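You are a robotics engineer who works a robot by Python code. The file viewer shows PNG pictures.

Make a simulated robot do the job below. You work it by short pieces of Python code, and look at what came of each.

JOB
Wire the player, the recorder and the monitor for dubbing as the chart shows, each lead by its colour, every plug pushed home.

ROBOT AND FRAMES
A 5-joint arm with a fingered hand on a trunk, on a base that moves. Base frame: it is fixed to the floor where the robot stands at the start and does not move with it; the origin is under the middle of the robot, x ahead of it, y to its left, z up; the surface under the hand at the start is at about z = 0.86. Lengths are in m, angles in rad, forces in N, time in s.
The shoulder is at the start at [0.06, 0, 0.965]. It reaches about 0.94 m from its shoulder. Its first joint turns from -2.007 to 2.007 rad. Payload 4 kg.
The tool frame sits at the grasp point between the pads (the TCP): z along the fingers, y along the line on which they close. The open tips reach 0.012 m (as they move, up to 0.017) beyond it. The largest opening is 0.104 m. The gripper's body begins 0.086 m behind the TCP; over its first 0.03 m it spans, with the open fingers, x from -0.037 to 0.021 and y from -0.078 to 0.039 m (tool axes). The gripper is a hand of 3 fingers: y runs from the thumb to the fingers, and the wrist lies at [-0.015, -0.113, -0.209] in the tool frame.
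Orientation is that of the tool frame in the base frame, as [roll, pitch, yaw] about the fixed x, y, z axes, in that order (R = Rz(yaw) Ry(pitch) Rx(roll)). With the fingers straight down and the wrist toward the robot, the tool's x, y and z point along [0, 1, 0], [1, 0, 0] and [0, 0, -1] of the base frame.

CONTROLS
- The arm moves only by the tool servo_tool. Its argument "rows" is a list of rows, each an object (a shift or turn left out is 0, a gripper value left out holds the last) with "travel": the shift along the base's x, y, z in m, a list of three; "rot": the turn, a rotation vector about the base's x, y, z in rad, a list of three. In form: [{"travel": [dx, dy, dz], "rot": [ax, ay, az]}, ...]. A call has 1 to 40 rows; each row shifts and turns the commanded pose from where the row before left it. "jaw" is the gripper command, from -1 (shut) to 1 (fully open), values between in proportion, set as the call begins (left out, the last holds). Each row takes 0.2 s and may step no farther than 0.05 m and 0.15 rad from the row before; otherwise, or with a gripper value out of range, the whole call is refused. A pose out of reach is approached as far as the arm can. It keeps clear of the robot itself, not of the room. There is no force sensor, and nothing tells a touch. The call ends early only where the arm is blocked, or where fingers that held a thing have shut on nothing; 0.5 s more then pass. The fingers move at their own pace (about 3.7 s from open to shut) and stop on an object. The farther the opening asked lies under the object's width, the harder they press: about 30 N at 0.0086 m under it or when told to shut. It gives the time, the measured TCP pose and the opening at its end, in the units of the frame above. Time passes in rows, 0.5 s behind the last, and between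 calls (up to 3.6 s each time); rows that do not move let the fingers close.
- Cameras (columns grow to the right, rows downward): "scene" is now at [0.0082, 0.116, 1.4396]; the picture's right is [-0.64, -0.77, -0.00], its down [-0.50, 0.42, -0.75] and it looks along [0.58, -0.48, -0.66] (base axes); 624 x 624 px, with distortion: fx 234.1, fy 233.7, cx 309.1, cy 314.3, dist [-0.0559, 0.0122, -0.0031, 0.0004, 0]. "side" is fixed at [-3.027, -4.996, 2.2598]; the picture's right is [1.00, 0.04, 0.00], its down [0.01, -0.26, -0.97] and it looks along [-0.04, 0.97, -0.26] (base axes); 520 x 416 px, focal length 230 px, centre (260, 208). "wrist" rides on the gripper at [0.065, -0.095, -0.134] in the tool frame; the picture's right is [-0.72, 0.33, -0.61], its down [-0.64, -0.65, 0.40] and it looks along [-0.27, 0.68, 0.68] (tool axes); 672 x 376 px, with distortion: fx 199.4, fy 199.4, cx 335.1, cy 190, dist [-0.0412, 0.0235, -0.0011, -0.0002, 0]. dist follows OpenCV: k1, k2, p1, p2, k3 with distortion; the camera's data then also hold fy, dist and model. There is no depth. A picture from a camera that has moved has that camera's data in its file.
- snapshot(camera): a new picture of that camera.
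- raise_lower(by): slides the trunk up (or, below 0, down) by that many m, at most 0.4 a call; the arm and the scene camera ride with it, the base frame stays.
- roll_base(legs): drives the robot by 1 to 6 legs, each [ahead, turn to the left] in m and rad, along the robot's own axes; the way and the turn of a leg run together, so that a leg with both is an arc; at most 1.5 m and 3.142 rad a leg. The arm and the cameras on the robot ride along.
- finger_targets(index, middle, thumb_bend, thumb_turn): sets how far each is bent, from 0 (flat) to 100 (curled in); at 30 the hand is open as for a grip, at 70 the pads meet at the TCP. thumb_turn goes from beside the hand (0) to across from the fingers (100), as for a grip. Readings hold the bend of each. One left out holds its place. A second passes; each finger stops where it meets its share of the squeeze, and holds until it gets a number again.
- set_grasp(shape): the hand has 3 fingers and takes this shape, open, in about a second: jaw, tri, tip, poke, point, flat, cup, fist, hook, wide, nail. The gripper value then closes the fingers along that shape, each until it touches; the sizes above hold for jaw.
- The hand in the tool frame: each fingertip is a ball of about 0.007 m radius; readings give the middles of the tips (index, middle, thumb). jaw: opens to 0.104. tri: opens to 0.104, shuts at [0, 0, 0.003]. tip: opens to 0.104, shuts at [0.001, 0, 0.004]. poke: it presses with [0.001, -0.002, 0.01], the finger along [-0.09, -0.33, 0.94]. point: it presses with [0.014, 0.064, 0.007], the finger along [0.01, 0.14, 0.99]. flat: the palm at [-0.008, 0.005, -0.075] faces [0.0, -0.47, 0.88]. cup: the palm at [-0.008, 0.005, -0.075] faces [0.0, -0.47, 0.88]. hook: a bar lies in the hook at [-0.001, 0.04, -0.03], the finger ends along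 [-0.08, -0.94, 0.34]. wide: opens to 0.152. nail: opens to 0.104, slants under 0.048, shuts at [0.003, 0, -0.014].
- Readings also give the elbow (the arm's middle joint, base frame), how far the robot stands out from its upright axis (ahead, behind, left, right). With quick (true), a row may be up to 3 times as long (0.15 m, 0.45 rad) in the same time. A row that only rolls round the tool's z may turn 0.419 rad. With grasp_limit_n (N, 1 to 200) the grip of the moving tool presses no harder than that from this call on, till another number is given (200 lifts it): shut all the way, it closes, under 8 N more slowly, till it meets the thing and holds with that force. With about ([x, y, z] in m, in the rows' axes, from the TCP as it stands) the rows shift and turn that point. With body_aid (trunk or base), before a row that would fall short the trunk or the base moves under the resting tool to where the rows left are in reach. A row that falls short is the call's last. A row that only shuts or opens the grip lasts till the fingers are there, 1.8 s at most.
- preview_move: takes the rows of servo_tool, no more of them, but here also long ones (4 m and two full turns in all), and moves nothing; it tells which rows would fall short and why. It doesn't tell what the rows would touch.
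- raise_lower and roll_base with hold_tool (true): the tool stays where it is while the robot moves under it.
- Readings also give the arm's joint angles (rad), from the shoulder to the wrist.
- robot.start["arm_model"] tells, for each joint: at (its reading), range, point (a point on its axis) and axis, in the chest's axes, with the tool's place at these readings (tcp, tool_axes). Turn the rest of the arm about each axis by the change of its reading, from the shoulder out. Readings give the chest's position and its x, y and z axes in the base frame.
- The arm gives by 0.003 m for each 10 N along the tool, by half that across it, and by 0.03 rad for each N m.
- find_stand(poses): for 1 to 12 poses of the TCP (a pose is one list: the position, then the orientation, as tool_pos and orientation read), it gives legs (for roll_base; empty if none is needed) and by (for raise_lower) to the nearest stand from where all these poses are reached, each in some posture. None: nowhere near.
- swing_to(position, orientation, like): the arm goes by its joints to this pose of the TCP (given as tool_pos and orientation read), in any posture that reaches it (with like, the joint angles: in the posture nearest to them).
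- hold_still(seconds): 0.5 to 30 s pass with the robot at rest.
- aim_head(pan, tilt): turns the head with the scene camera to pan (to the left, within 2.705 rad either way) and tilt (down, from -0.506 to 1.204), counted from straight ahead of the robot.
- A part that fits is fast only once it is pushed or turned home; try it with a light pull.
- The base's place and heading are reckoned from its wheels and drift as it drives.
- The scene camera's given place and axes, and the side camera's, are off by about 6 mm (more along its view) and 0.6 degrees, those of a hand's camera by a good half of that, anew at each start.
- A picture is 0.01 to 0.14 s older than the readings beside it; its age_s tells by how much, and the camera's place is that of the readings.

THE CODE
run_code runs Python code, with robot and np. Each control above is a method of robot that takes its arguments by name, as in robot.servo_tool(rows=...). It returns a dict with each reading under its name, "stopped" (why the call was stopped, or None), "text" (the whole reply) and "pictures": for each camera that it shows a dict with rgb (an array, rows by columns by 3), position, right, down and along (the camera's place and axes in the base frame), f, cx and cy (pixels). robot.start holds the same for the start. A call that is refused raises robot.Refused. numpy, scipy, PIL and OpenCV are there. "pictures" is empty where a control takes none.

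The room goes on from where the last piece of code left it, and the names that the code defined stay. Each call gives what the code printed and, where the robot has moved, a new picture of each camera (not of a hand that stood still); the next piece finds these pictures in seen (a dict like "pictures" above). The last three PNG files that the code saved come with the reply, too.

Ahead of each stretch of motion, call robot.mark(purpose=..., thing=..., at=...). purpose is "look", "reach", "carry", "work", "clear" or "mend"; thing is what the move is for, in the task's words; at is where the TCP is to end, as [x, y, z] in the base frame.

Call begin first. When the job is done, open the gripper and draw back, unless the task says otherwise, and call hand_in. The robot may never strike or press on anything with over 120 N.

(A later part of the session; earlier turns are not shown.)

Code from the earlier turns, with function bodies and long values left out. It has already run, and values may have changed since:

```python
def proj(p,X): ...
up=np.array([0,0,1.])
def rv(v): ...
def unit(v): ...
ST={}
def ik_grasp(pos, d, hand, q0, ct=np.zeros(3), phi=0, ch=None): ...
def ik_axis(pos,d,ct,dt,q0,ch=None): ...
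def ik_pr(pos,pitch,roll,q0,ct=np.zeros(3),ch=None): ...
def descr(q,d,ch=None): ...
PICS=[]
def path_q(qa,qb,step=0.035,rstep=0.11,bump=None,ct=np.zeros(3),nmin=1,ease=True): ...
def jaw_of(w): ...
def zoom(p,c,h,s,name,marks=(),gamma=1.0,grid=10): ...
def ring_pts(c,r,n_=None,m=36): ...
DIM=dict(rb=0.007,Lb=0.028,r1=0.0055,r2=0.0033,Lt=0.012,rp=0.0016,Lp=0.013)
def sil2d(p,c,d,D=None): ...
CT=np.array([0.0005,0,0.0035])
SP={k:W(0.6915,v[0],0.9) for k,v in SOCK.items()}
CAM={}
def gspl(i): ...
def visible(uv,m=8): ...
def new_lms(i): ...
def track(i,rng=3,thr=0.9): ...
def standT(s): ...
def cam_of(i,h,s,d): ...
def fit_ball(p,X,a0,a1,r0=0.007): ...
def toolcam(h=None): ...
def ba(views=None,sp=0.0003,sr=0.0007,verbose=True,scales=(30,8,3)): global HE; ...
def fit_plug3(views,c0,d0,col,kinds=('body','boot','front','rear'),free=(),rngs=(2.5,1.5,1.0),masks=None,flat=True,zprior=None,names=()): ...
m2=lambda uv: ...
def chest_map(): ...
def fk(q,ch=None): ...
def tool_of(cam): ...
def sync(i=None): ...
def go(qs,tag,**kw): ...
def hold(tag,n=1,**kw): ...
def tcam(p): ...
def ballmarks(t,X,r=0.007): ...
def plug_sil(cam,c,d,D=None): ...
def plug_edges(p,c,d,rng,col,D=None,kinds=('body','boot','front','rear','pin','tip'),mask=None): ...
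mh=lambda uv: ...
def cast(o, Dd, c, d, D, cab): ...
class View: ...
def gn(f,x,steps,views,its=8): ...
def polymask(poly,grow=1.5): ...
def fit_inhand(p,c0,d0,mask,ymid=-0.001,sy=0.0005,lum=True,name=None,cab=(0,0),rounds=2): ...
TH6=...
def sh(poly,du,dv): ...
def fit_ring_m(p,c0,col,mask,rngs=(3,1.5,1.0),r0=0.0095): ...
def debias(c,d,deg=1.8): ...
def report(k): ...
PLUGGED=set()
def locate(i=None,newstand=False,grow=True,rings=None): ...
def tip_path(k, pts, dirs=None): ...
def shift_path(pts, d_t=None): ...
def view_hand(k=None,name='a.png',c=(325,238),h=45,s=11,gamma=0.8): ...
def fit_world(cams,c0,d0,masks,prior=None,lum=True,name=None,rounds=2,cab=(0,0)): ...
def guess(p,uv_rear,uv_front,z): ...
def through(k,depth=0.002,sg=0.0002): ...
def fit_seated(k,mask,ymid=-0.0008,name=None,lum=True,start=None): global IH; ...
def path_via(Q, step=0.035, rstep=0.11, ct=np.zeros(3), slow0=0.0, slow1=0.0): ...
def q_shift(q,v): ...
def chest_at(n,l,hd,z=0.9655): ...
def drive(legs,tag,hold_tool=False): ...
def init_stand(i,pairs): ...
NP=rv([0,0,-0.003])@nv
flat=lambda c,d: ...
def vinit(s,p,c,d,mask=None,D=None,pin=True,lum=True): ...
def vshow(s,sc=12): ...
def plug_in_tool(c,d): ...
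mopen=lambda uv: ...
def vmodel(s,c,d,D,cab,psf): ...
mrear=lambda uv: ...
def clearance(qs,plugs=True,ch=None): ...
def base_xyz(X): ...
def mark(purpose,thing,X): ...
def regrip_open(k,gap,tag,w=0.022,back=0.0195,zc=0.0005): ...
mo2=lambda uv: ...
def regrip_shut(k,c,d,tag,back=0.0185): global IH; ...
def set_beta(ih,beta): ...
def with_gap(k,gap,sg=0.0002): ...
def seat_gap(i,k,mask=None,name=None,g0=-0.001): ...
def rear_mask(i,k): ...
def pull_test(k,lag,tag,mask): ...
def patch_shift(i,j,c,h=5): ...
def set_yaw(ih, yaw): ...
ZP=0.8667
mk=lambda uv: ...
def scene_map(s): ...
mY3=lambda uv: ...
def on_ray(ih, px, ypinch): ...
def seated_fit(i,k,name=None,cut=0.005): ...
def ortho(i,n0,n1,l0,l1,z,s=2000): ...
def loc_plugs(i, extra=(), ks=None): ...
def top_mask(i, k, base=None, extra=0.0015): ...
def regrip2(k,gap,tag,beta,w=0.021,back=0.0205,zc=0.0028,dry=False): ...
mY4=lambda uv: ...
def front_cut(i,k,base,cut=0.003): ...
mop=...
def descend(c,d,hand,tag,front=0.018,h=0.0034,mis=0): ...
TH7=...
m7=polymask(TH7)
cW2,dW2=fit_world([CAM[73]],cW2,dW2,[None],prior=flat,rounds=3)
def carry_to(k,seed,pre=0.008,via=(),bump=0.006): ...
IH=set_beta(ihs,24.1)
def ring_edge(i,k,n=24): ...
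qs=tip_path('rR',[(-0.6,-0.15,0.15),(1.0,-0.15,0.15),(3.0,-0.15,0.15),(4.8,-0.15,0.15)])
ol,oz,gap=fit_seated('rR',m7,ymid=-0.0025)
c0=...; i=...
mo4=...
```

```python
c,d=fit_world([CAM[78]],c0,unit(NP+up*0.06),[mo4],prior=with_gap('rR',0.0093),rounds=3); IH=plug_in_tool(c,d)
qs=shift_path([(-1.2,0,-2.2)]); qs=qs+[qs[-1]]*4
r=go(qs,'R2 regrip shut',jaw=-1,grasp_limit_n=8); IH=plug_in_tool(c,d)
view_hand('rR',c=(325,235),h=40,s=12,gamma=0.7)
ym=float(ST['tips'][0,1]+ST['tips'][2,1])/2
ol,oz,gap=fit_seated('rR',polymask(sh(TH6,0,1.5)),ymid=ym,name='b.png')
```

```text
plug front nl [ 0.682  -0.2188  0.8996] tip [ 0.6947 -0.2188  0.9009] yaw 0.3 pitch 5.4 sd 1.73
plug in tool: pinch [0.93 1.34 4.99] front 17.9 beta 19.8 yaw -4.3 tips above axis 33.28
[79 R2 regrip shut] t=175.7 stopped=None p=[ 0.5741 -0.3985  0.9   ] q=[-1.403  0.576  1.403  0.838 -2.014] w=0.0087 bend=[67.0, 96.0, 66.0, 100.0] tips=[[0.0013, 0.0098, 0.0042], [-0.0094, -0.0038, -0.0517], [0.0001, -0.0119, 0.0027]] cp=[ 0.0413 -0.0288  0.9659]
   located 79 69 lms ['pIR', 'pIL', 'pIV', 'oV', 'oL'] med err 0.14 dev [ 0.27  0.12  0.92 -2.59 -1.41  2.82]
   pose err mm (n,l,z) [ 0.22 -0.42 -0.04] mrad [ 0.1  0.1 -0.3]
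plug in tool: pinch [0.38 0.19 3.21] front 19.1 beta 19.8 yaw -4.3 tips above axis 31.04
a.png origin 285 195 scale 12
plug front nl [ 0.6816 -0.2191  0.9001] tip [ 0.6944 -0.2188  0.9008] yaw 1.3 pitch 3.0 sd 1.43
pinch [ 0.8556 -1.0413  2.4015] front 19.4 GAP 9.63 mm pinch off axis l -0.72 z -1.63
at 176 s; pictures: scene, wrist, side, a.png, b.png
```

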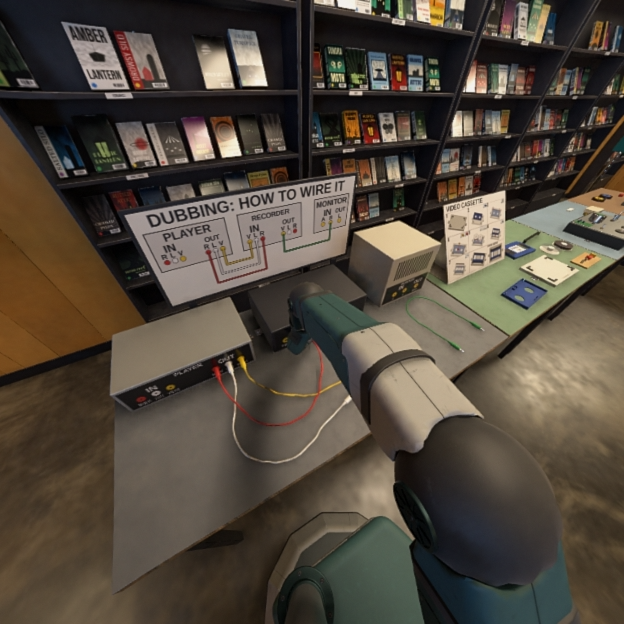

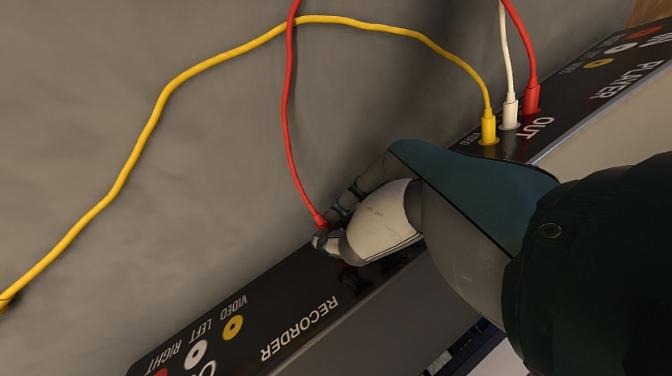

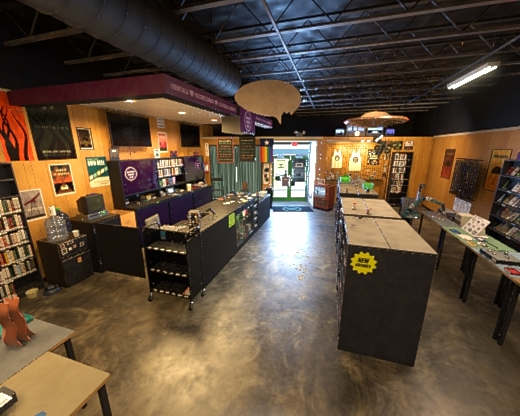

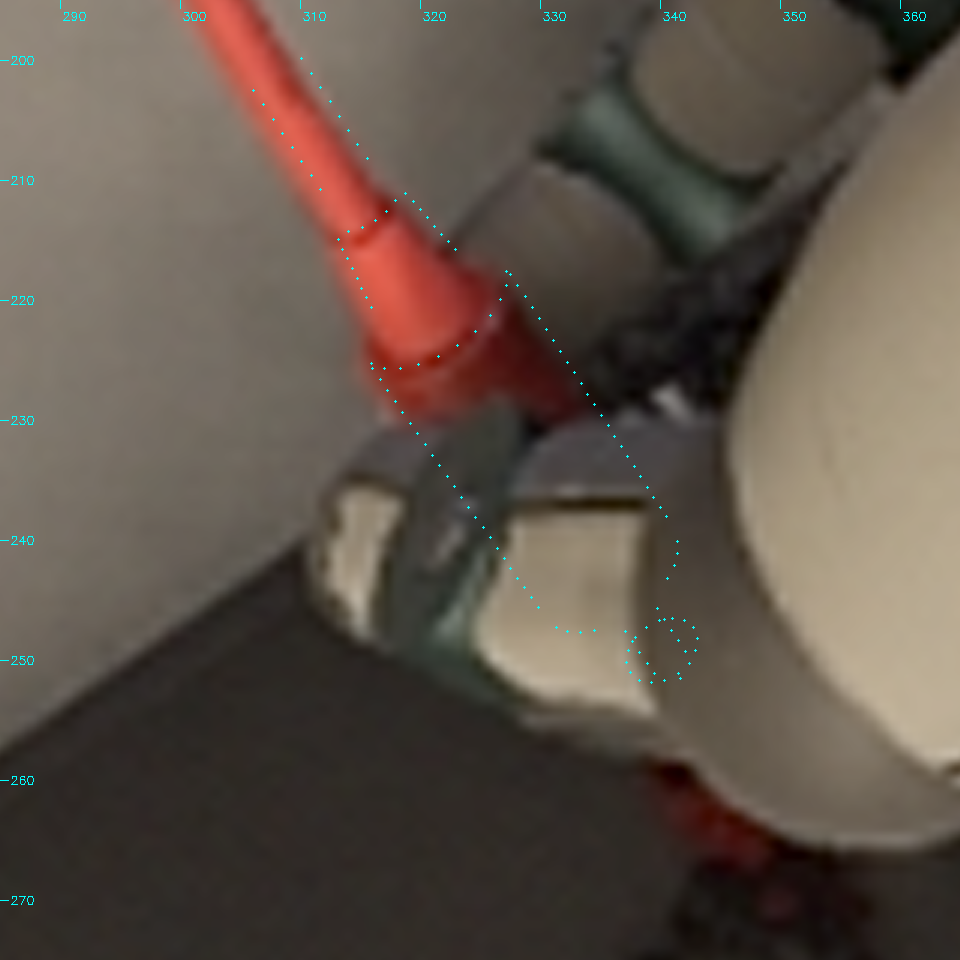

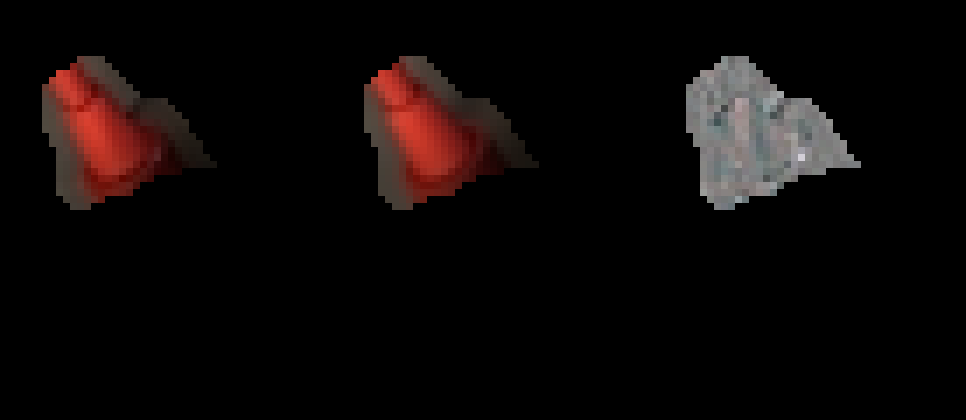

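```python
def push1(k,tag,mask,ol,oz,dist=8.5):
    r=go(shift_path([(0.5,-ol*.6,-oz*.6),(2,-ol,-oz),(dist*.5,-ol,-oz),(dist*.75,-ol,-oz),(dist,-ol,-oz)]),tag,grasp_limit_n=16)
    ym=float(ST['tips'][0,1]+ST['tips'][2,1])/2
    return fit_seated(k,mask,ymid=0.5*(ym-0.0009))
mq=polymask(sh(TH6,-1,0))
ol,oz,gap=push1('rR','R2 push',mq,ol,oz)
view_hand('rR',c=(325,235),h=40,s=12,gamma=0.7)
```

```text
[80 R2 push] t=176.9 stopped=None p=[ 0.5797 -0.3996  0.9004] q=[-1.407  0.595  1.372  0.857 -2.011] w=0.0079 bend=[68.0, 100.0, 67.0, 100.0] tips=[[0.0013, 0.0098, 0.0042], [-0.0095, -0.0028, -0.0581], [0.0009, -0.0108, 0.0033]] cp=[ 0.0384 -0.0281  0.9653]
   located 80 66 lms ['pIR', 'pIL', 'pIV', 'oV', 'oL'] med err 0.14 dev [ 0.86 -0.42 -0.4  -2.81 -1.34  1.46]
   pose err mm (n,l,z) [-3.7   0.47 -1.25] mrad [ 2.4  4.7 -1.6]
plug front nl [ 0.6855 -0.2186  0.9002] tip [ 0.6983 -0.219   0.9011] yaw -1.4 pitch 3.8 sd 1.54
pinch [ 0.9201 -0.5758  2.6499] front 18.5 GAP 5.70 mm pinch off axis l 0.63 z -1.75
a.png origin 285 195 scale 12
at 177 s; pictures: scene, wrist, side, a.png
```

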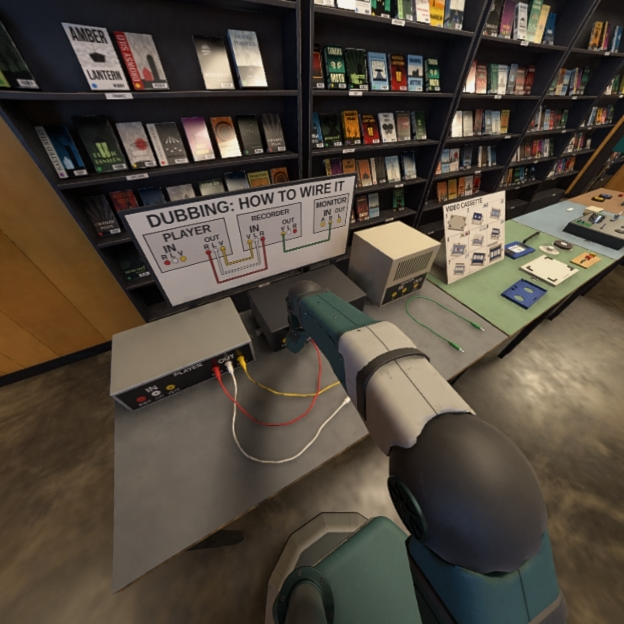

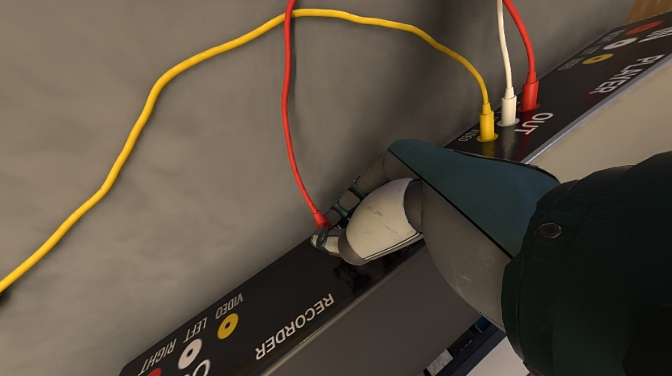

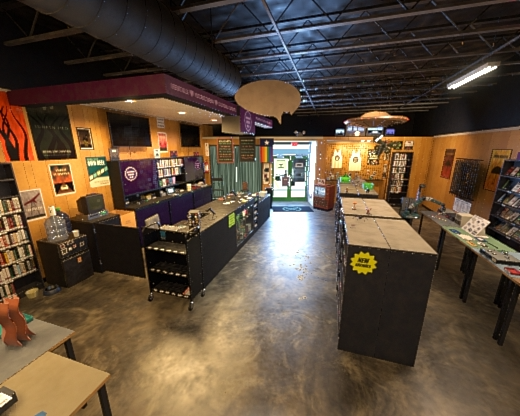

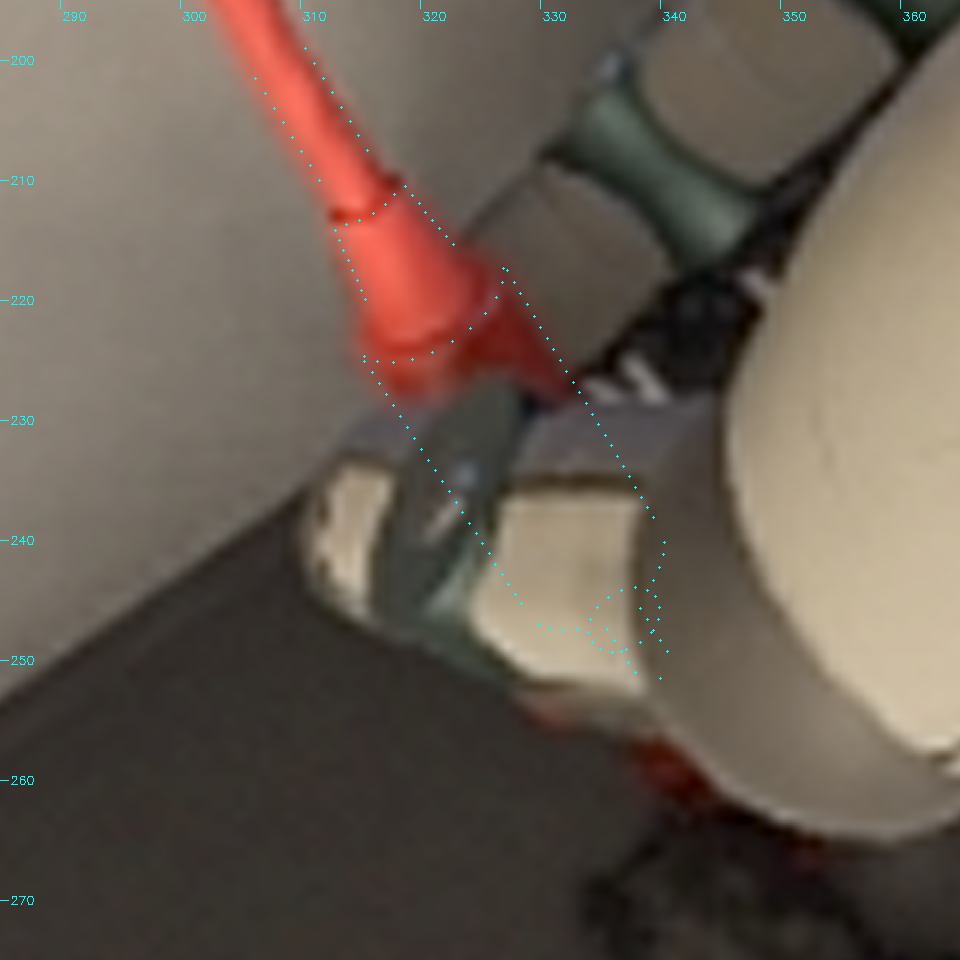

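```python
def push2(k,tag,mask,ol,oz,gap,extra=4.2,F=22):
    D=gap+extra; a,b=-0.85*ol,-0.85*oz; P0=ST['P'].copy()
    r=go(shift_path([(0.8,a*.7,b*.7),(D*.3,a,b),(D*.55,a,b),(D*.8,a,b),(D,a,b)]),tag,grasp_limit_n=F)
    seat_gap(len(PICS)-1,k,mask,g0=0.0003); print('lag added %.1f'%(D-(ST['P']-P0)@NP*1e3))
    ym=float(ST['tips'][0,1]+ST['tips'][2,1])/2
    return fit_seated(k,mask,ymid=0.5*(ym-0.0009))
ol,oz,gap=push2('rR','R2 home',mq,ol,oz,gap)
view_hand('rR',c=(325,235),h=40,s=12,gamma=0.7)
```

```text
[81 R2 home] t=178.2 stopped=None p=[ 0.5865 -0.4027  0.9025] q=[-1.408  0.623  1.319  0.885 -2.007] w=0.0076 bend=[68.0, 100.0, 67.0, 100.0] tips=[[0.0026, 0.0086, 0.0049], [-0.0088, -0.0009, -0.059], [0.0016, -0.0107, 0.0028]] cp=[ 0.0376 -0.0286  0.9641]
   located 81 69 lms ['pIL', 'pIV', 'oV', 'oL'] med err 0.15 dev [ 0.91 -0.81  0.75 -1.85 -0.89  2.56]
   pose err mm (n,l,z) [-2.25  0.28  0.46] mrad [ 1.8  3.  -0.6]
plug front nl [ 0.6912 -0.2188  0.9007] tip [ 0.704  -0.2188  0.9007] yaw -0.1 pitch -0.0 sd 1.59
rR seated gap -0.00 mm
lag added 2.3
plug front nl [ 0.6906 -0.2188  0.9008] tip [ 0.7034 -0.2189  0.9005] yaw -0.2 pitch -1.3 sd 1.55
pinch [ 0.9499 -0.9798  2.689 ] front 15.9 GAP 0.60 mm pinch off axis l 0.04 z 0.43
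a.png origin 285 195 scale 12
at 178 s; pictures: scene, wrist, side, a.png
```

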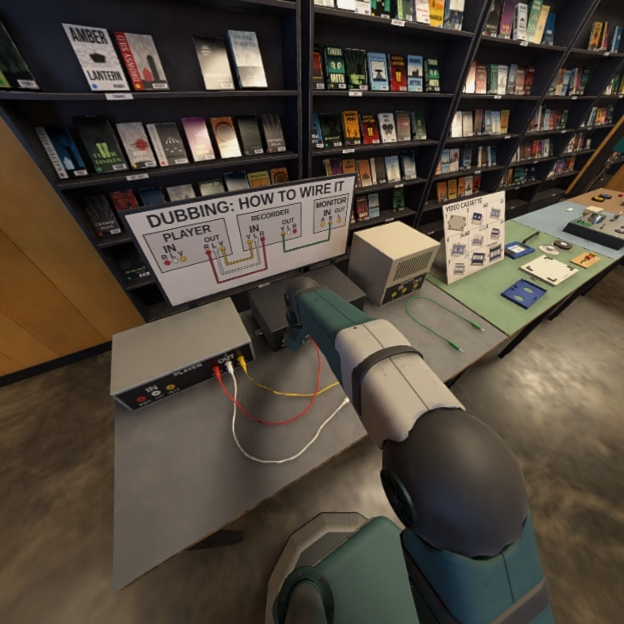

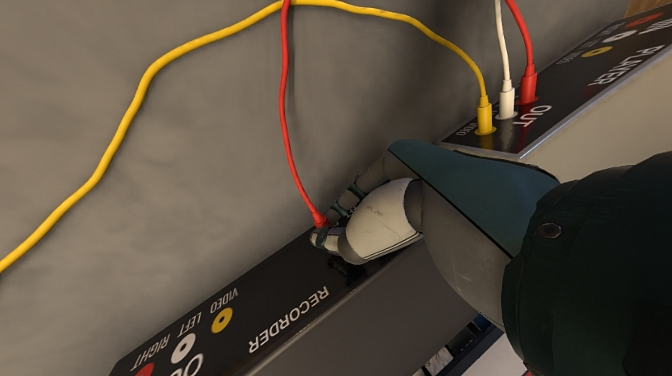

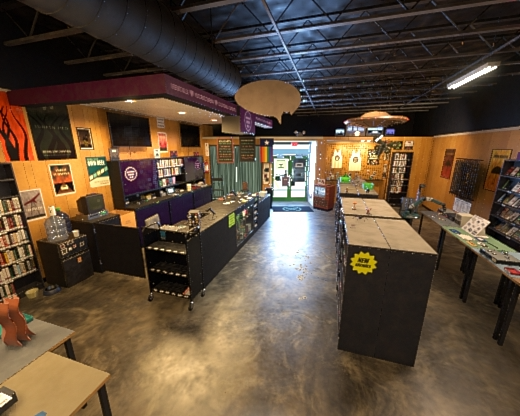

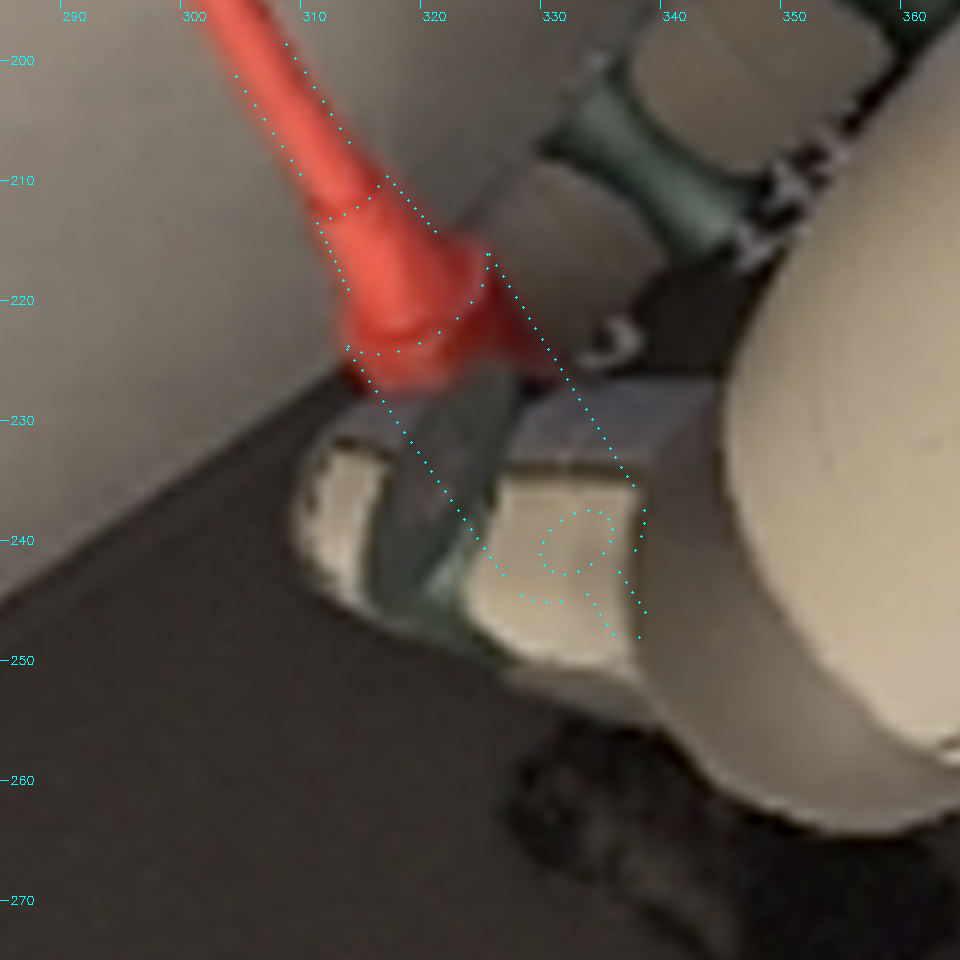

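```python
def pull2(k,tag,mask,lag=7.2,dz=-0.8,dl=0.5):
    r=go(shift_path([(-lag*0.5,dl*.5,dz*.5),(-lag*0.85,dl,dz),(-lag,dl,dz),(-lag-1.2,dl,dz),(-lag-2.4,dl,dz)]),tag,grasp_limit_n=3)
    seat_gap(len(PICS)-1,k,mask,g0=0); PLUGGED.add(k)
pull2('rR','R2 pull',polymask(sh(TH6,0,1.5)))
i=len(PICS)-1
zoom(CAM[i],(325,232),40,12,'a.png',marks=sil2d(CAM[i],SP['rR'],NP)[0],gamma=0.7); plug_in_tool(SP['rR'],NP)
s=scene_map(PICS[i]['s']); zoom(s,(340,380),70,7,'b.png',marks=sil2d(s,cW2,dW2)[0][::6]);
```

```text
[82 R2 pull] t=179.6 stopped=None p=[ 0.5833 -0.4011  0.903 ] q=[-1.407  0.602  1.356  0.859 -2.011] w=0.0083 bend=[67.0, 99.0, 66.0, 100.0] tips=[[0.0014, 0.0101, 0.0037], [-0.0071, -0.0029, -0.0557], [0.0, -0.0137, 0.0031]] cp=[ 0.0396 -0.0278  0.9653]
   located 82 77 lms ['pIR', 'pIL', 'pIV', 'oV', 'oL'] med err 0.15 dev [ 0.47 -0.11  0.65 -1.89 -0.25  2.32]
   pose err mm (n,l,z) [ 6.46 -0.35  0.1 ] mrad [-4.7 -8.5  2.3]
plug front nl [ 0.6913 -0.2189  0.9007] tip [ 0.7041 -0.2189  0.9007] yaw 0.1 pitch -0.0 sd 1.53
rR seated gap -0.08 mm
a.png origin 285 192 scale 12
plug in tool: pinch [ 0.27 -1.32  2.94] front 18.9 beta 24.1 yaw -0.8 tips above axis 32.67
b.png origin 270 310 scale 7
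at 180 s; pictures: scene, wrist, side, a.png, b.png
```

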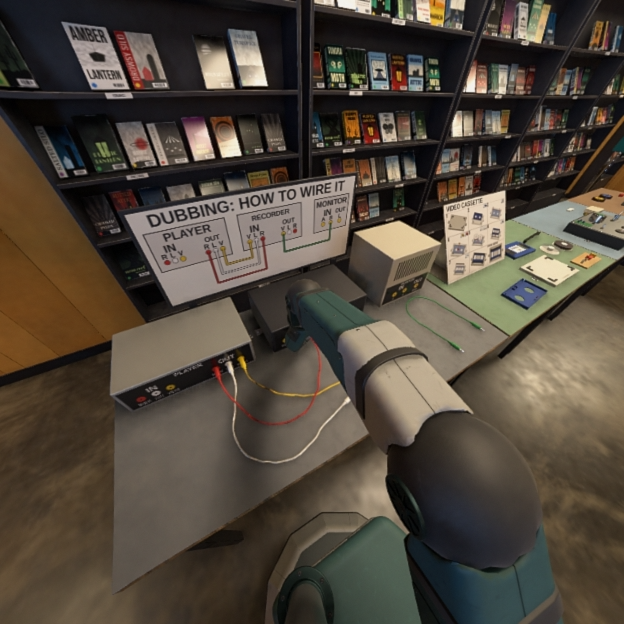

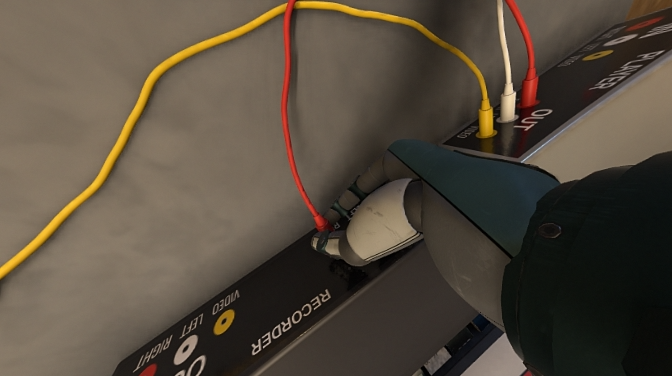

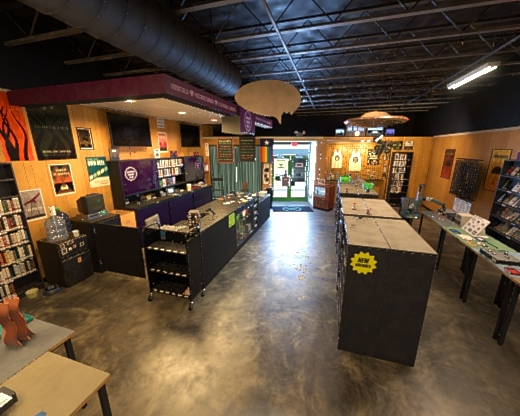

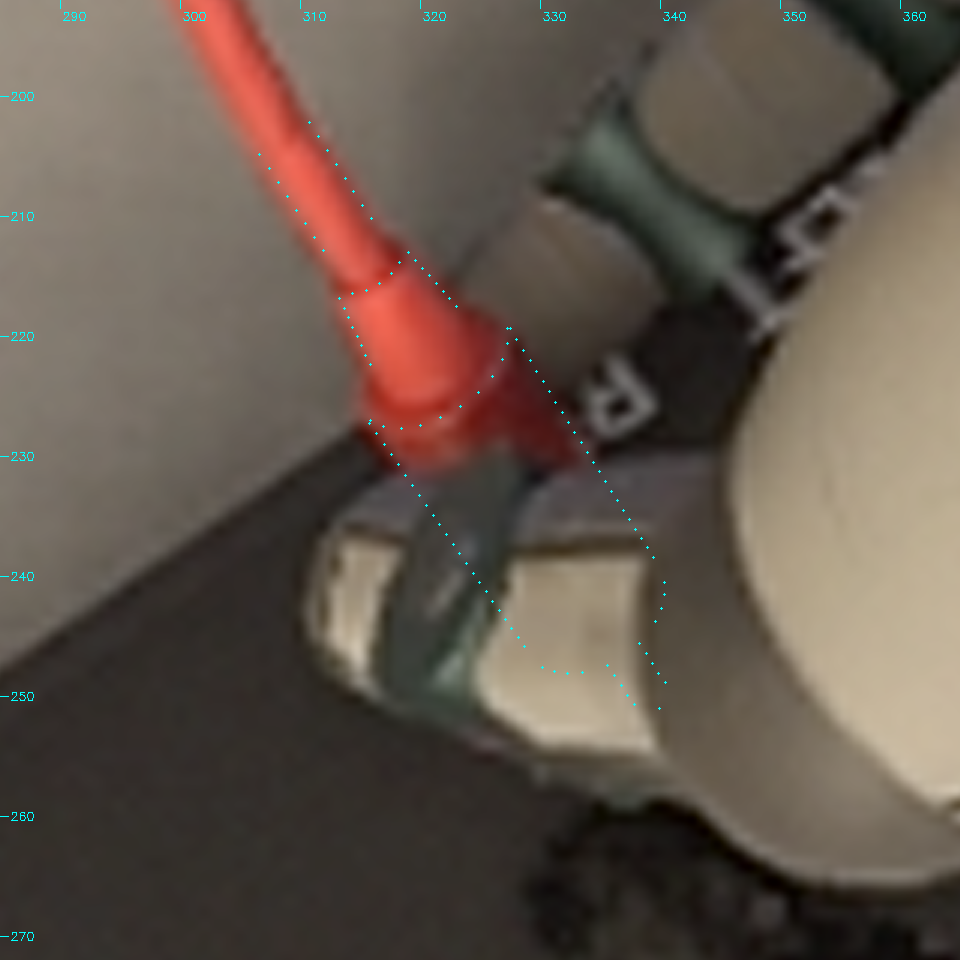

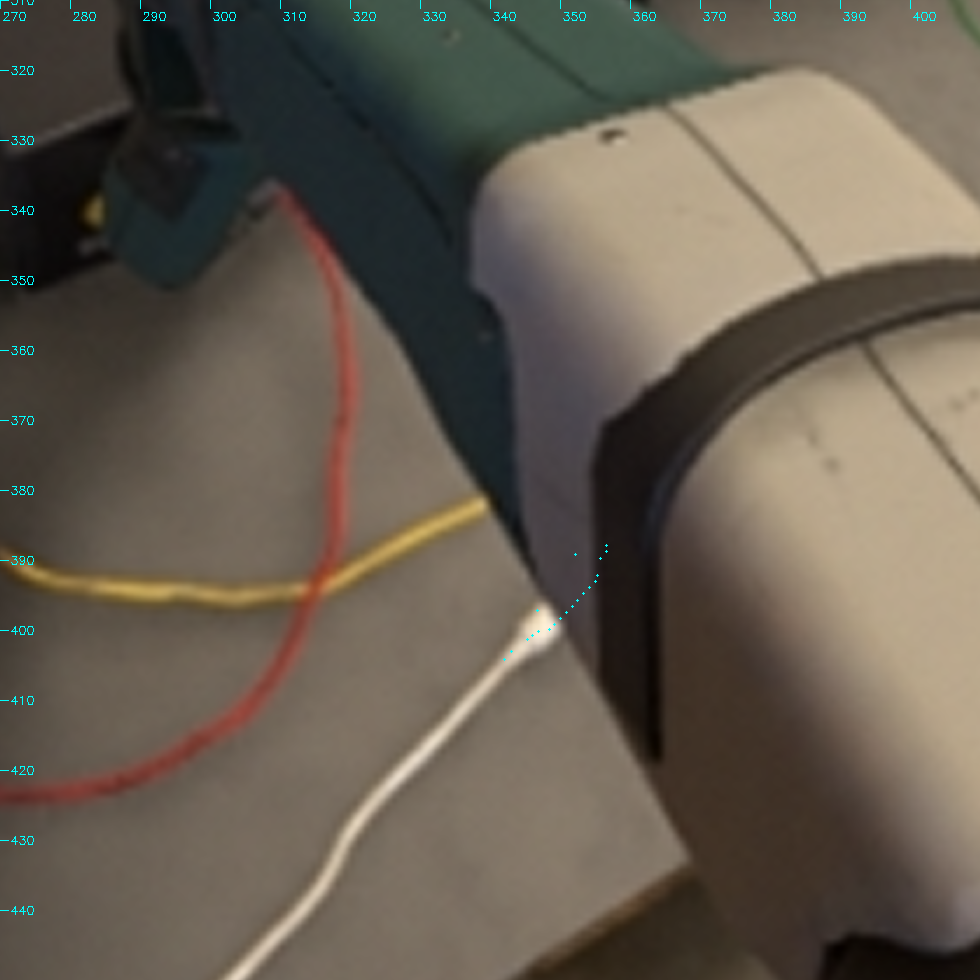

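```python
def let_go(thing,tag,w=0.023):
    q0=ST['qc']; z_=ST['RR'][:,2]
    q1=q_shift(q0,-z_*0.012); q2=q_shift(q0,-z_*0.03-NP*0.008+up*0.004)
    qs=path_via([q0,q1,q2],step=0.012,slow0=0.3); clearance(qs)
    mark('clear',thing,fk(q2)[0]); return go([q0]*2+qs,tag,jaw=jaw_of(w),grasp_limit_n=8)
def hover_path(c,d,hand,seed,h=0.024,bump=0.025,mis=0):
    pos=c-d*0.018; pos[2]=ZP+0.003; dg=rv([0,0,np.radians(mis)])@d
    qg,e=ik_grasp(pos,dg,hand,np.array(seed),ct=CT); assert e<1e-4; print(descr(qg,d))
    qh,e=ik_grasp(pos+up*h,dg,hand,qg,ct=CT); assert e<1e-4
    qs=path_q(ST['qc'],qh,step=0.04,rstep=0.14,bump=up*bump,ct=CT); clearance(qs); return qs,qg
r=let_go('red lead','R2 clear'); i=len(PICS)-1; seat_gap(i,'rR',rear_mask(i,'rR'),g0=0)
qs,qg=hover_path(cW2,dW2,-1,[-1.28,0.01,2.39,-0.04,-0.7])
mark('reach','white lead',fk(qg)[0])
r=go(qs,'W2 hover'); i=len(PICS)-1
zoom(CAM[i],(322,222),50,10,'a.png',marks=sil2d(CAM[i],cW2,dW2)[0],gamma=0.7);
```

```text
clear mm: {'rec': (10, 't0', 0), 'table': (26, 'i1', 0), 'rR': (-5, 't0', 0)} rows 4
[83 R2 clear] t=182.0 stopped=None p=[ 0.5707 -0.3772  0.9269] q=[-1.433  0.506  1.438  0.871 -2.007] w=0.0226 bend=[60.0, 93.0, 61.0, 100.0] tips=[[0.0005, 0.0186, 0.0042], [-0.009, -0.0038, -0.047], [-0.0012, -0.0205, 0.003]] cp=[ 0.0396 -0.0277  0.9652]
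   located 83 68 lms ['pIR', 'pIL', 'pIV', 'oV', 'oL'] med err 0.17 dev [-0.16 -0.16  1.4   0.14 -1.06  0.82]
   pose err mm (n,l,z) [-0.37  0.19  0.61] mrad [ 1.4  1.4 -2.6]
plug front nl [ 0.6915 -0.2189  0.9007] tip [ 0.7043 -0.2189  0.9007] yaw 0.1 pitch -0.0 sd 2.10
rR seated gap -0.28 mm
q=[-1.277  0.01   2.397 -0.045 -0.704] beta=27.1 phi=0.0 cam=[ 0.3448 -0.1231  0.9627]
clear mm: {'rec': (30, 't0', 0), 'table': (39, 'i1', 14), 'rR': (19, 'i0', 0)} rows 14
[84 W2 hover] t=185.3 stopped=None p=[ 0.3868 -0.3376  0.8955] q=[-1.281 -0.049  2.377  0.035 -0.712] w=0.0226 bend=[60.0, 93.0, 61.0, 100.0] tips=[[0.0005, 0.0186, 0.0042], [-0.009, -0.0038, -0.047], [-0.0012, -0.0205, 0.003]] cp=[ 0.0395 -0.0277  0.9653]
   located 84 178 lms ['rV', 'mA', 'mB', 'mO'] med err 0.18 dev [ 0.96 -0.8   0.91  1.31 -0.76 -0.84]
   pose err mm (n,l,z) [-1.06  0.61  0.05] mrad [-4.   2.9  9.4]
a.png origin 272 172 scale 10
at 185 s; pictures: scene, wrist, side, a.png
```

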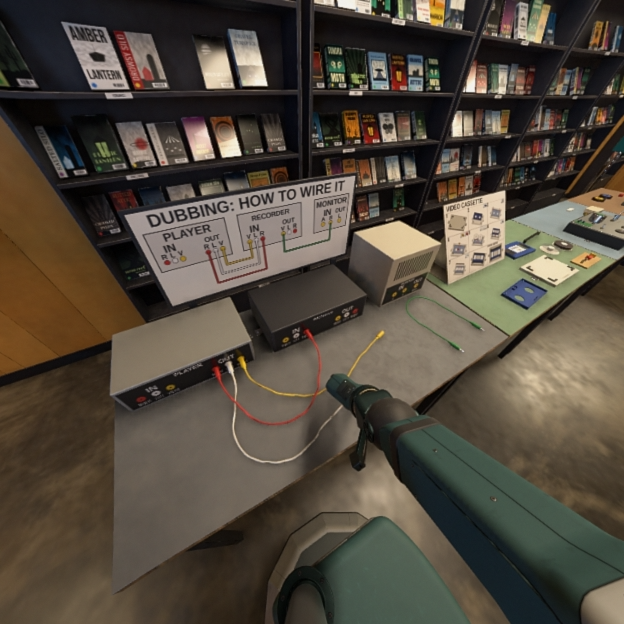

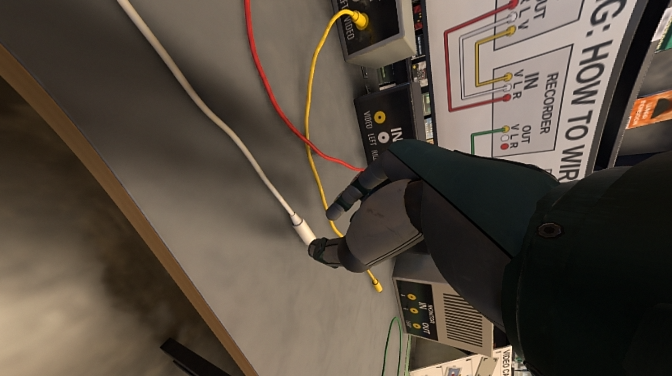

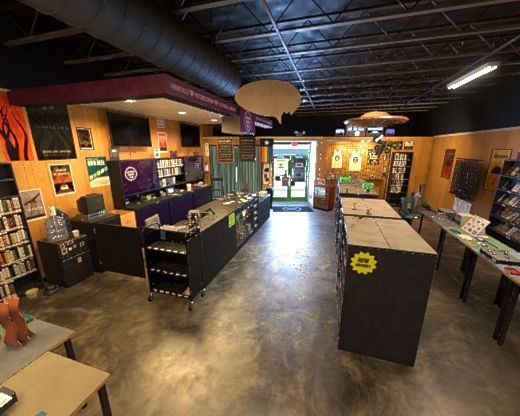

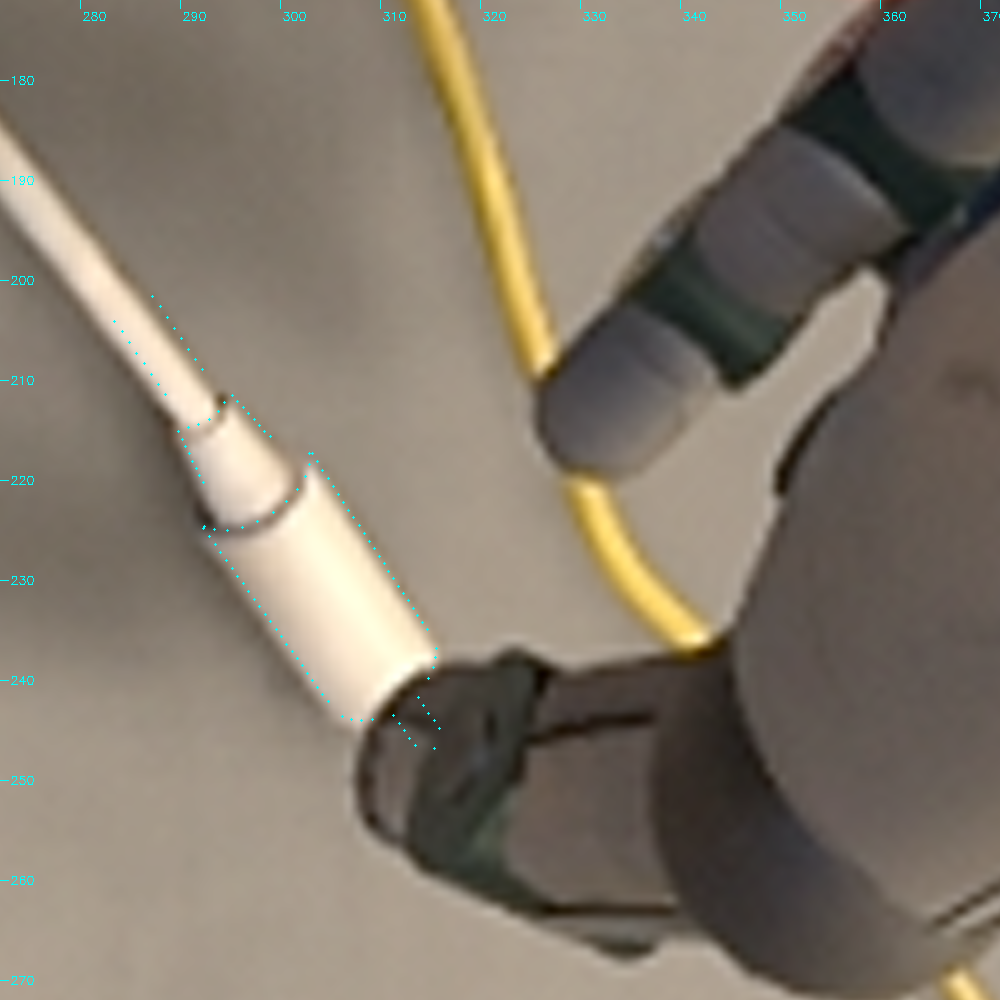

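```python
cW2,dW2=fit_world([CAM[84]],cW2,dW2,[mop],prior=flat,rounds=3)
r=descend(cW2,dW2,-1,'W2 down')
def above(): return ((ST['P']+ST['RR']@CT)[2]-ZP)*1e3
i=len(PICS)-1
zoom(CAM[i],(322,228),40,12,'b.png',marks=sil2d(CAM[i],cW2,dW2)[0],gamma=0.8)
if 2.6<above()<3.65:
    r=hold('W2 shut',1,jaw=-1,grasp_limit_n=8); i=len(PICS)-1; IH=plug_in_tool(cW2,dW2)
    zoom(CAM[i],(322,228),40,12,'a.png',marks=np.r_[sil2d(CAM[i],cW2,dW2)[0],np.array(TH7)],gamma=0.8)
```

```text
plug front nl [ 0.4712 -0.2336  0.8667] tip [ 0.4745 -0.246   0.8667] yaw -74.9 pitch 0.0 sd 1.69
q=[-1.276  0.01   2.397 -0.047 -0.709] beta=27.3 phi=0.0 cam=[ 0.3444 -0.1242  0.9628]
clear mm: {'table': (15, 'i1', 4)} rows 4
[85 W2 down] t=186.5 stopped=None p=[ 0.3887 -0.3408  0.8728] q=[-1.276  0.01   2.395 -0.04  -0.707] w=0.0226 bend=[60.0, 93.0, 61.0, 100.0] tips=[[0.0005, 0.0186, 0.0042], [-0.009, -0.0038, -0.047], [-0.0012, -0.0205, 0.003]] cp=[ 0.0396 -0.0277  0.9652]
   located 85 175 lms ['rV', 'mA', 'mB', 'mO'] med err 0.18 dev [-0.1  -0.14 -0.61 -0.61  1.96  2.44]
   pose err mm (n,l,z) [ 0.74 -0.76  0.05] mrad [ 2.4  3.2 -3.1]
plug in tool: pinch [ 2.07 -1.    6.57] front 17.1 beta 27.1 yaw 0.2 tips above axis 3.45
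b.png origin 282 188 scale 12
[86 W2 shut] t=188.0 stopped=None p=[ 0.3885 -0.3403  0.8731] q=[-1.278  0.01   2.395 -0.04  -0.707] w=0.0062 bend=[68.0, 96.0, 66.0, 100.0] tips=[[0.0014, 0.008, 0.0036], [-0.009, -0.0043, -0.0513], [-0.0003, -0.0122, 0.0033]] cp=[ 0.0395 -0.0277  0.9652]
   located 86 186 lms ['rV', 'mA', 'mB', 'mO'] med err 0.18 dev [ 0.08 -0.07 -0.62 -0.56  1.47  2.37]
plug in tool: pinch [ 2.28 -0.77  6.99] front 17.5 beta 27.1 yaw 0.2 tips above axis 3.91
a.png origin 282 188 scale 12
at 188 s; pictures: scene, wrist, side, b.png, a.png
```

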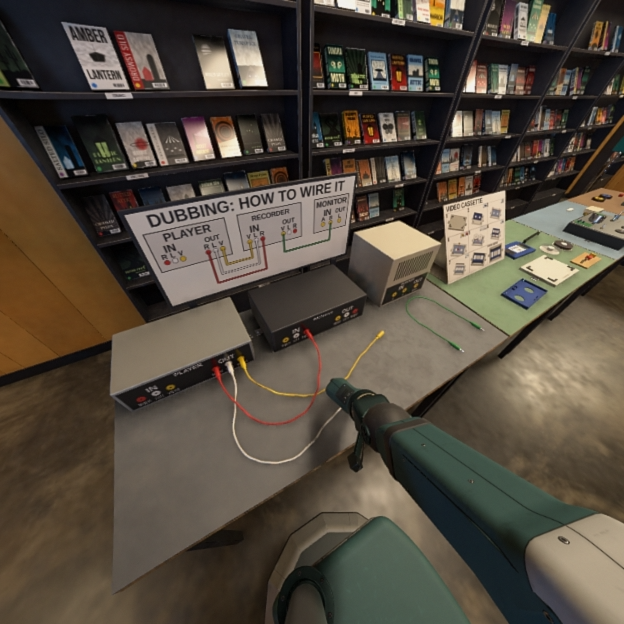

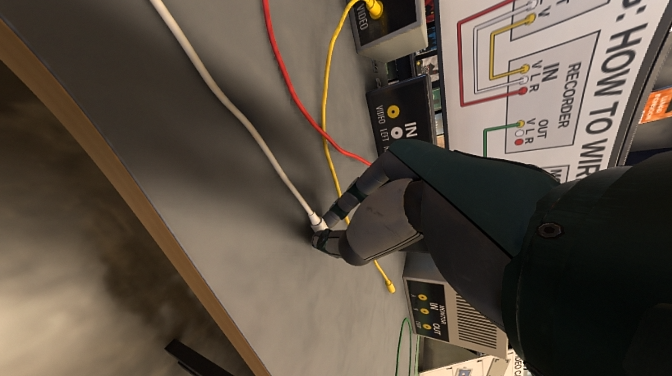

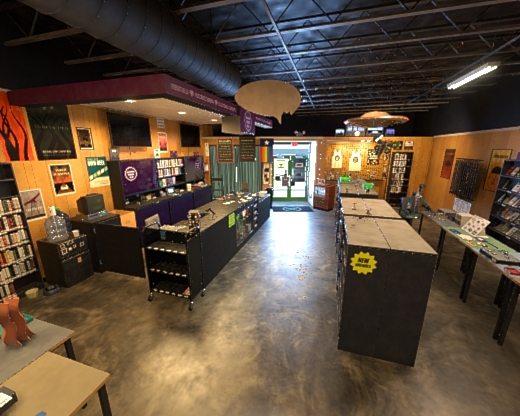

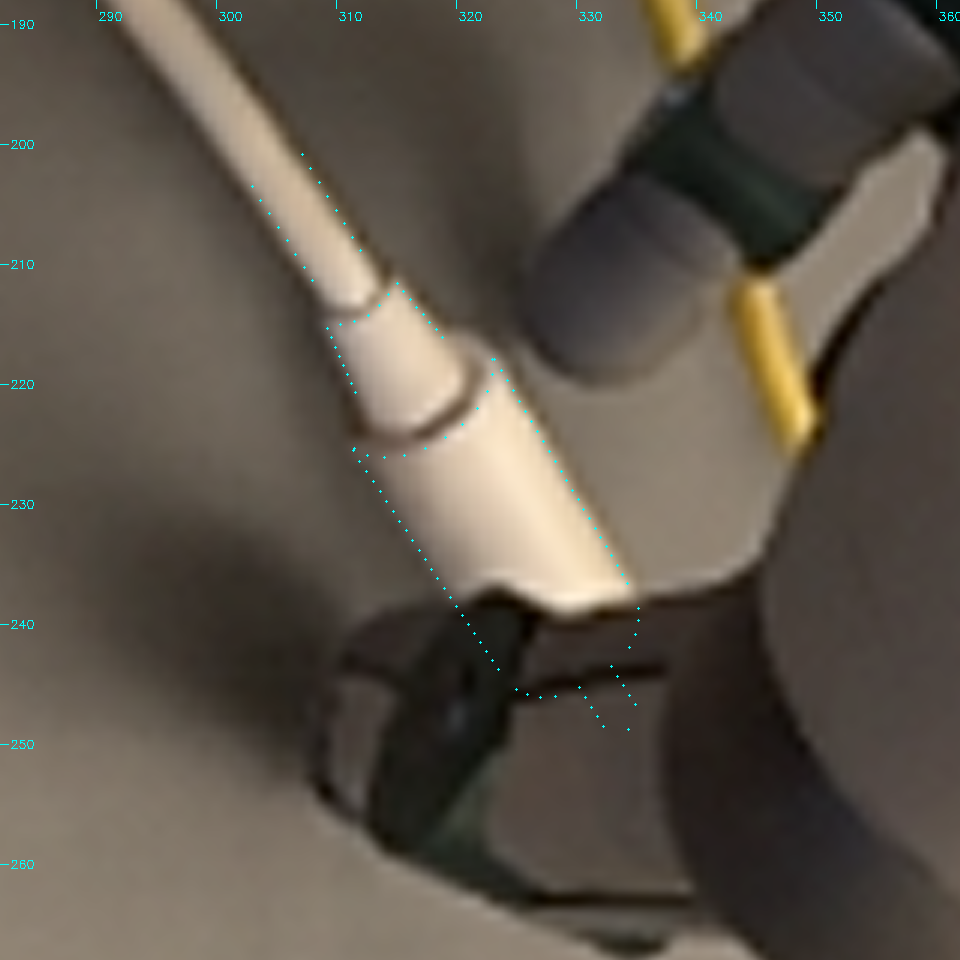

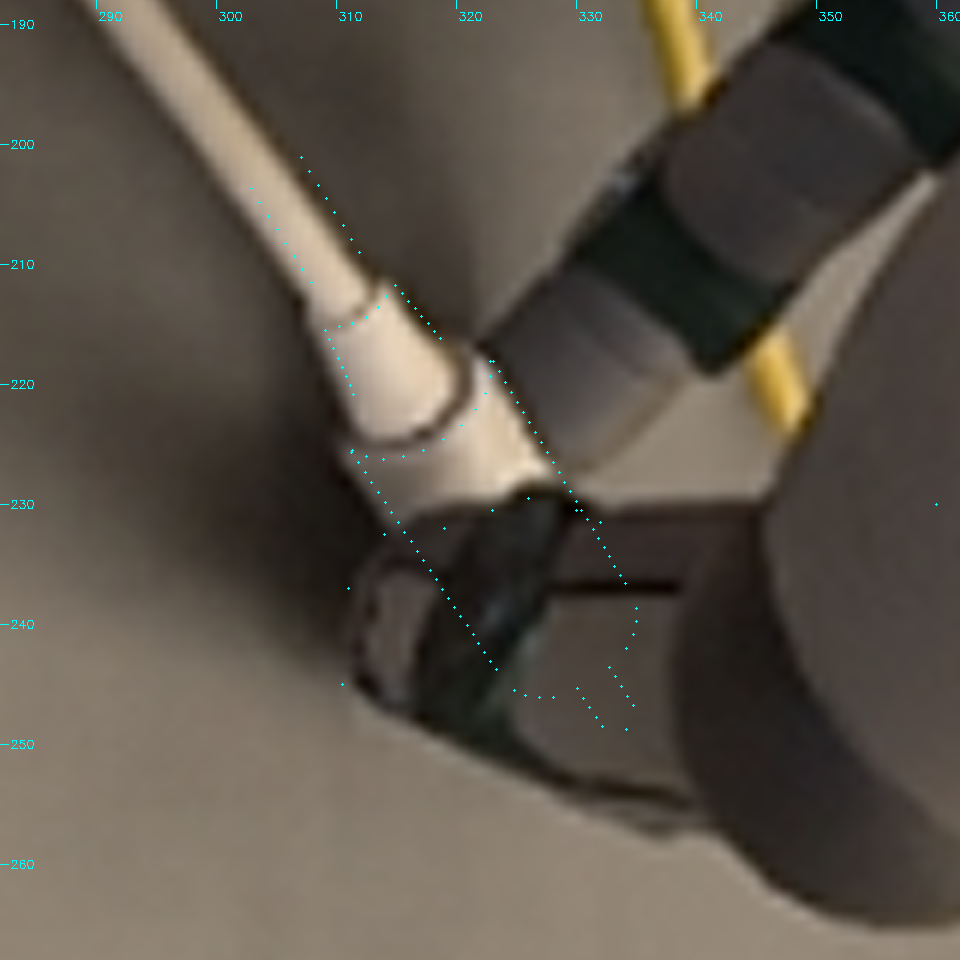

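```python
m8=polymask(sh(TH7,0,-1.5))
c,d=fit_world([CAM[86]],cW2,dW2,[m8],prior=flat,rounds=3); IH0=plug_in_tool(c,d); IH=IH0
print('tip',(IH[0]+IH[1]*DIM['Lp'])*1e3)
ihs=fit_inhand(PICS[86]['w'],IH[0],IH[1],m8,ymid=-0.002,sy=0.00005)
def lift_vias(k,seed,h=0.034,f=0.2):
    q0=ST['qc']; q1=q_shift(q0,up*0.008); tip_t=IH[0]+IH[1]*DIM['Lp']
    qa,e=ik_axis(SP[k]-NP*0.02,NP,tip_t,IH[1],np.array(seed)); qi=q0+(qa-q0)*f; pos=fk(q0)[0]*(1-f)+fk(qa)[0]*f; pos[2]=fk(q0)[0][2]+h
    q2,e=ik_pr(pos,qi[1:4].sum(),qi[4],qi); assert e<1e-4; return [q1,q2]
seed=[-1.36,0.57,1.4,0.83,-2.0]
qs=carry_to('rL',seed,via=lift_vias('rL',seed))
mark('carry','white lead',fk(qs[-1])[0])
r=go(qs,'W2 pre'); i=len(PICS)-1
ihs=fit_inhand(PICS[i]['w'],IH[0],IH[1],m8,ymid=-0.0018,sy=0.00005,rounds=3,name='b.png')
report('rL'); IH=set_beta(ihs,27.0); report('rL')
zoom(CAM[i],(325,240),40,12,'a.png',marks=np.r_[sil2d(toolcam(),*IH)[0],proj(CAM[i],ring_pts(SP['rL'],0.0095,NP,40))],gamma=0.8);
```

```text
plug front nl [ 0.4702 -0.2329  0.8667] tip [ 0.4736 -0.2453  0.8667] yaw -74.6 pitch -0.0 sd 1.89
plug in tool: pinch [ 2.28 -1.65  7.  ] front 16.6 beta 27.1 yaw 0.5 tips above axis 3.91
tip [-23.8945  -1.4179  20.4012]
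in hand: pinch pt mm [ 2.14 -2.    6.63] front 15.5 d [-0.8748  0.0382  0.4829] beta 28.9 yaw 2.2 tip mm [-22.64  -0.92  20.31] tip px [332.8383 247.6861] sd 1.85 sig [0.07 0.01 0.02 0.18 0.06]
q=[-1.461  0.499  1.525  0.738 -1.97 ] beta=27.1 phi=42.4 cam=[ 0.533  -0.1875  1.0346]
clear mm: {'rec': (29, 't0', 17), 'table': (15, 'i1', 0), 'rR': (17, 't0', 17)} rows 17
[87 W2 pre] t=191.9 stopped=None p=[ 0.575  -0.3588  0.9035] q=[-1.463  0.497  1.532  0.733 -1.967] w=0.0062 bend=[68.0, 100.0, 66.0, 100.0] tips=[[0.0014, 0.008, 0.0036], [-0.0085, -0.0024, -0.058], [-0.0003, -0.0122, 0.0033]] cp=[ 0.0395 -0.0277  0.9653]
   located 87 59 lms ['pIR', 'pIL', 'pIV', 'oV'] med err 0.37 dev [ 0.2   0.57  0.5  -0.08  1.14  2.3 ]
   pose err mm (n,l,z) [-0.22  0.13 -1.26] mrad [ 0.4 -0.9 -4.2]
in hand: pinch pt mm [ 2.37 -1.8   7.18] front 17.0 d [-0.8974 -0.0333  0.4399] beta 26.1 yaw -1.9 tip mm [-24.41  -2.79  20.3 ] tip px [333.5336 250.3567] sd 2.00 sig [0.05 0.01 0.02 0.14 0.07]
tip rel rL: n -8.25 l 0.00 z -1.24 mm; yaw -0.2 pitch 0.0 deg
tip rel rL: n -7.82 l -0.77 z -1.00 mm; yaw -1.3 pitch 1.1 deg
a.png origin 285 200 scale 12
at 192 s; pictures: scene, wrist, side, b.png, a.png
```

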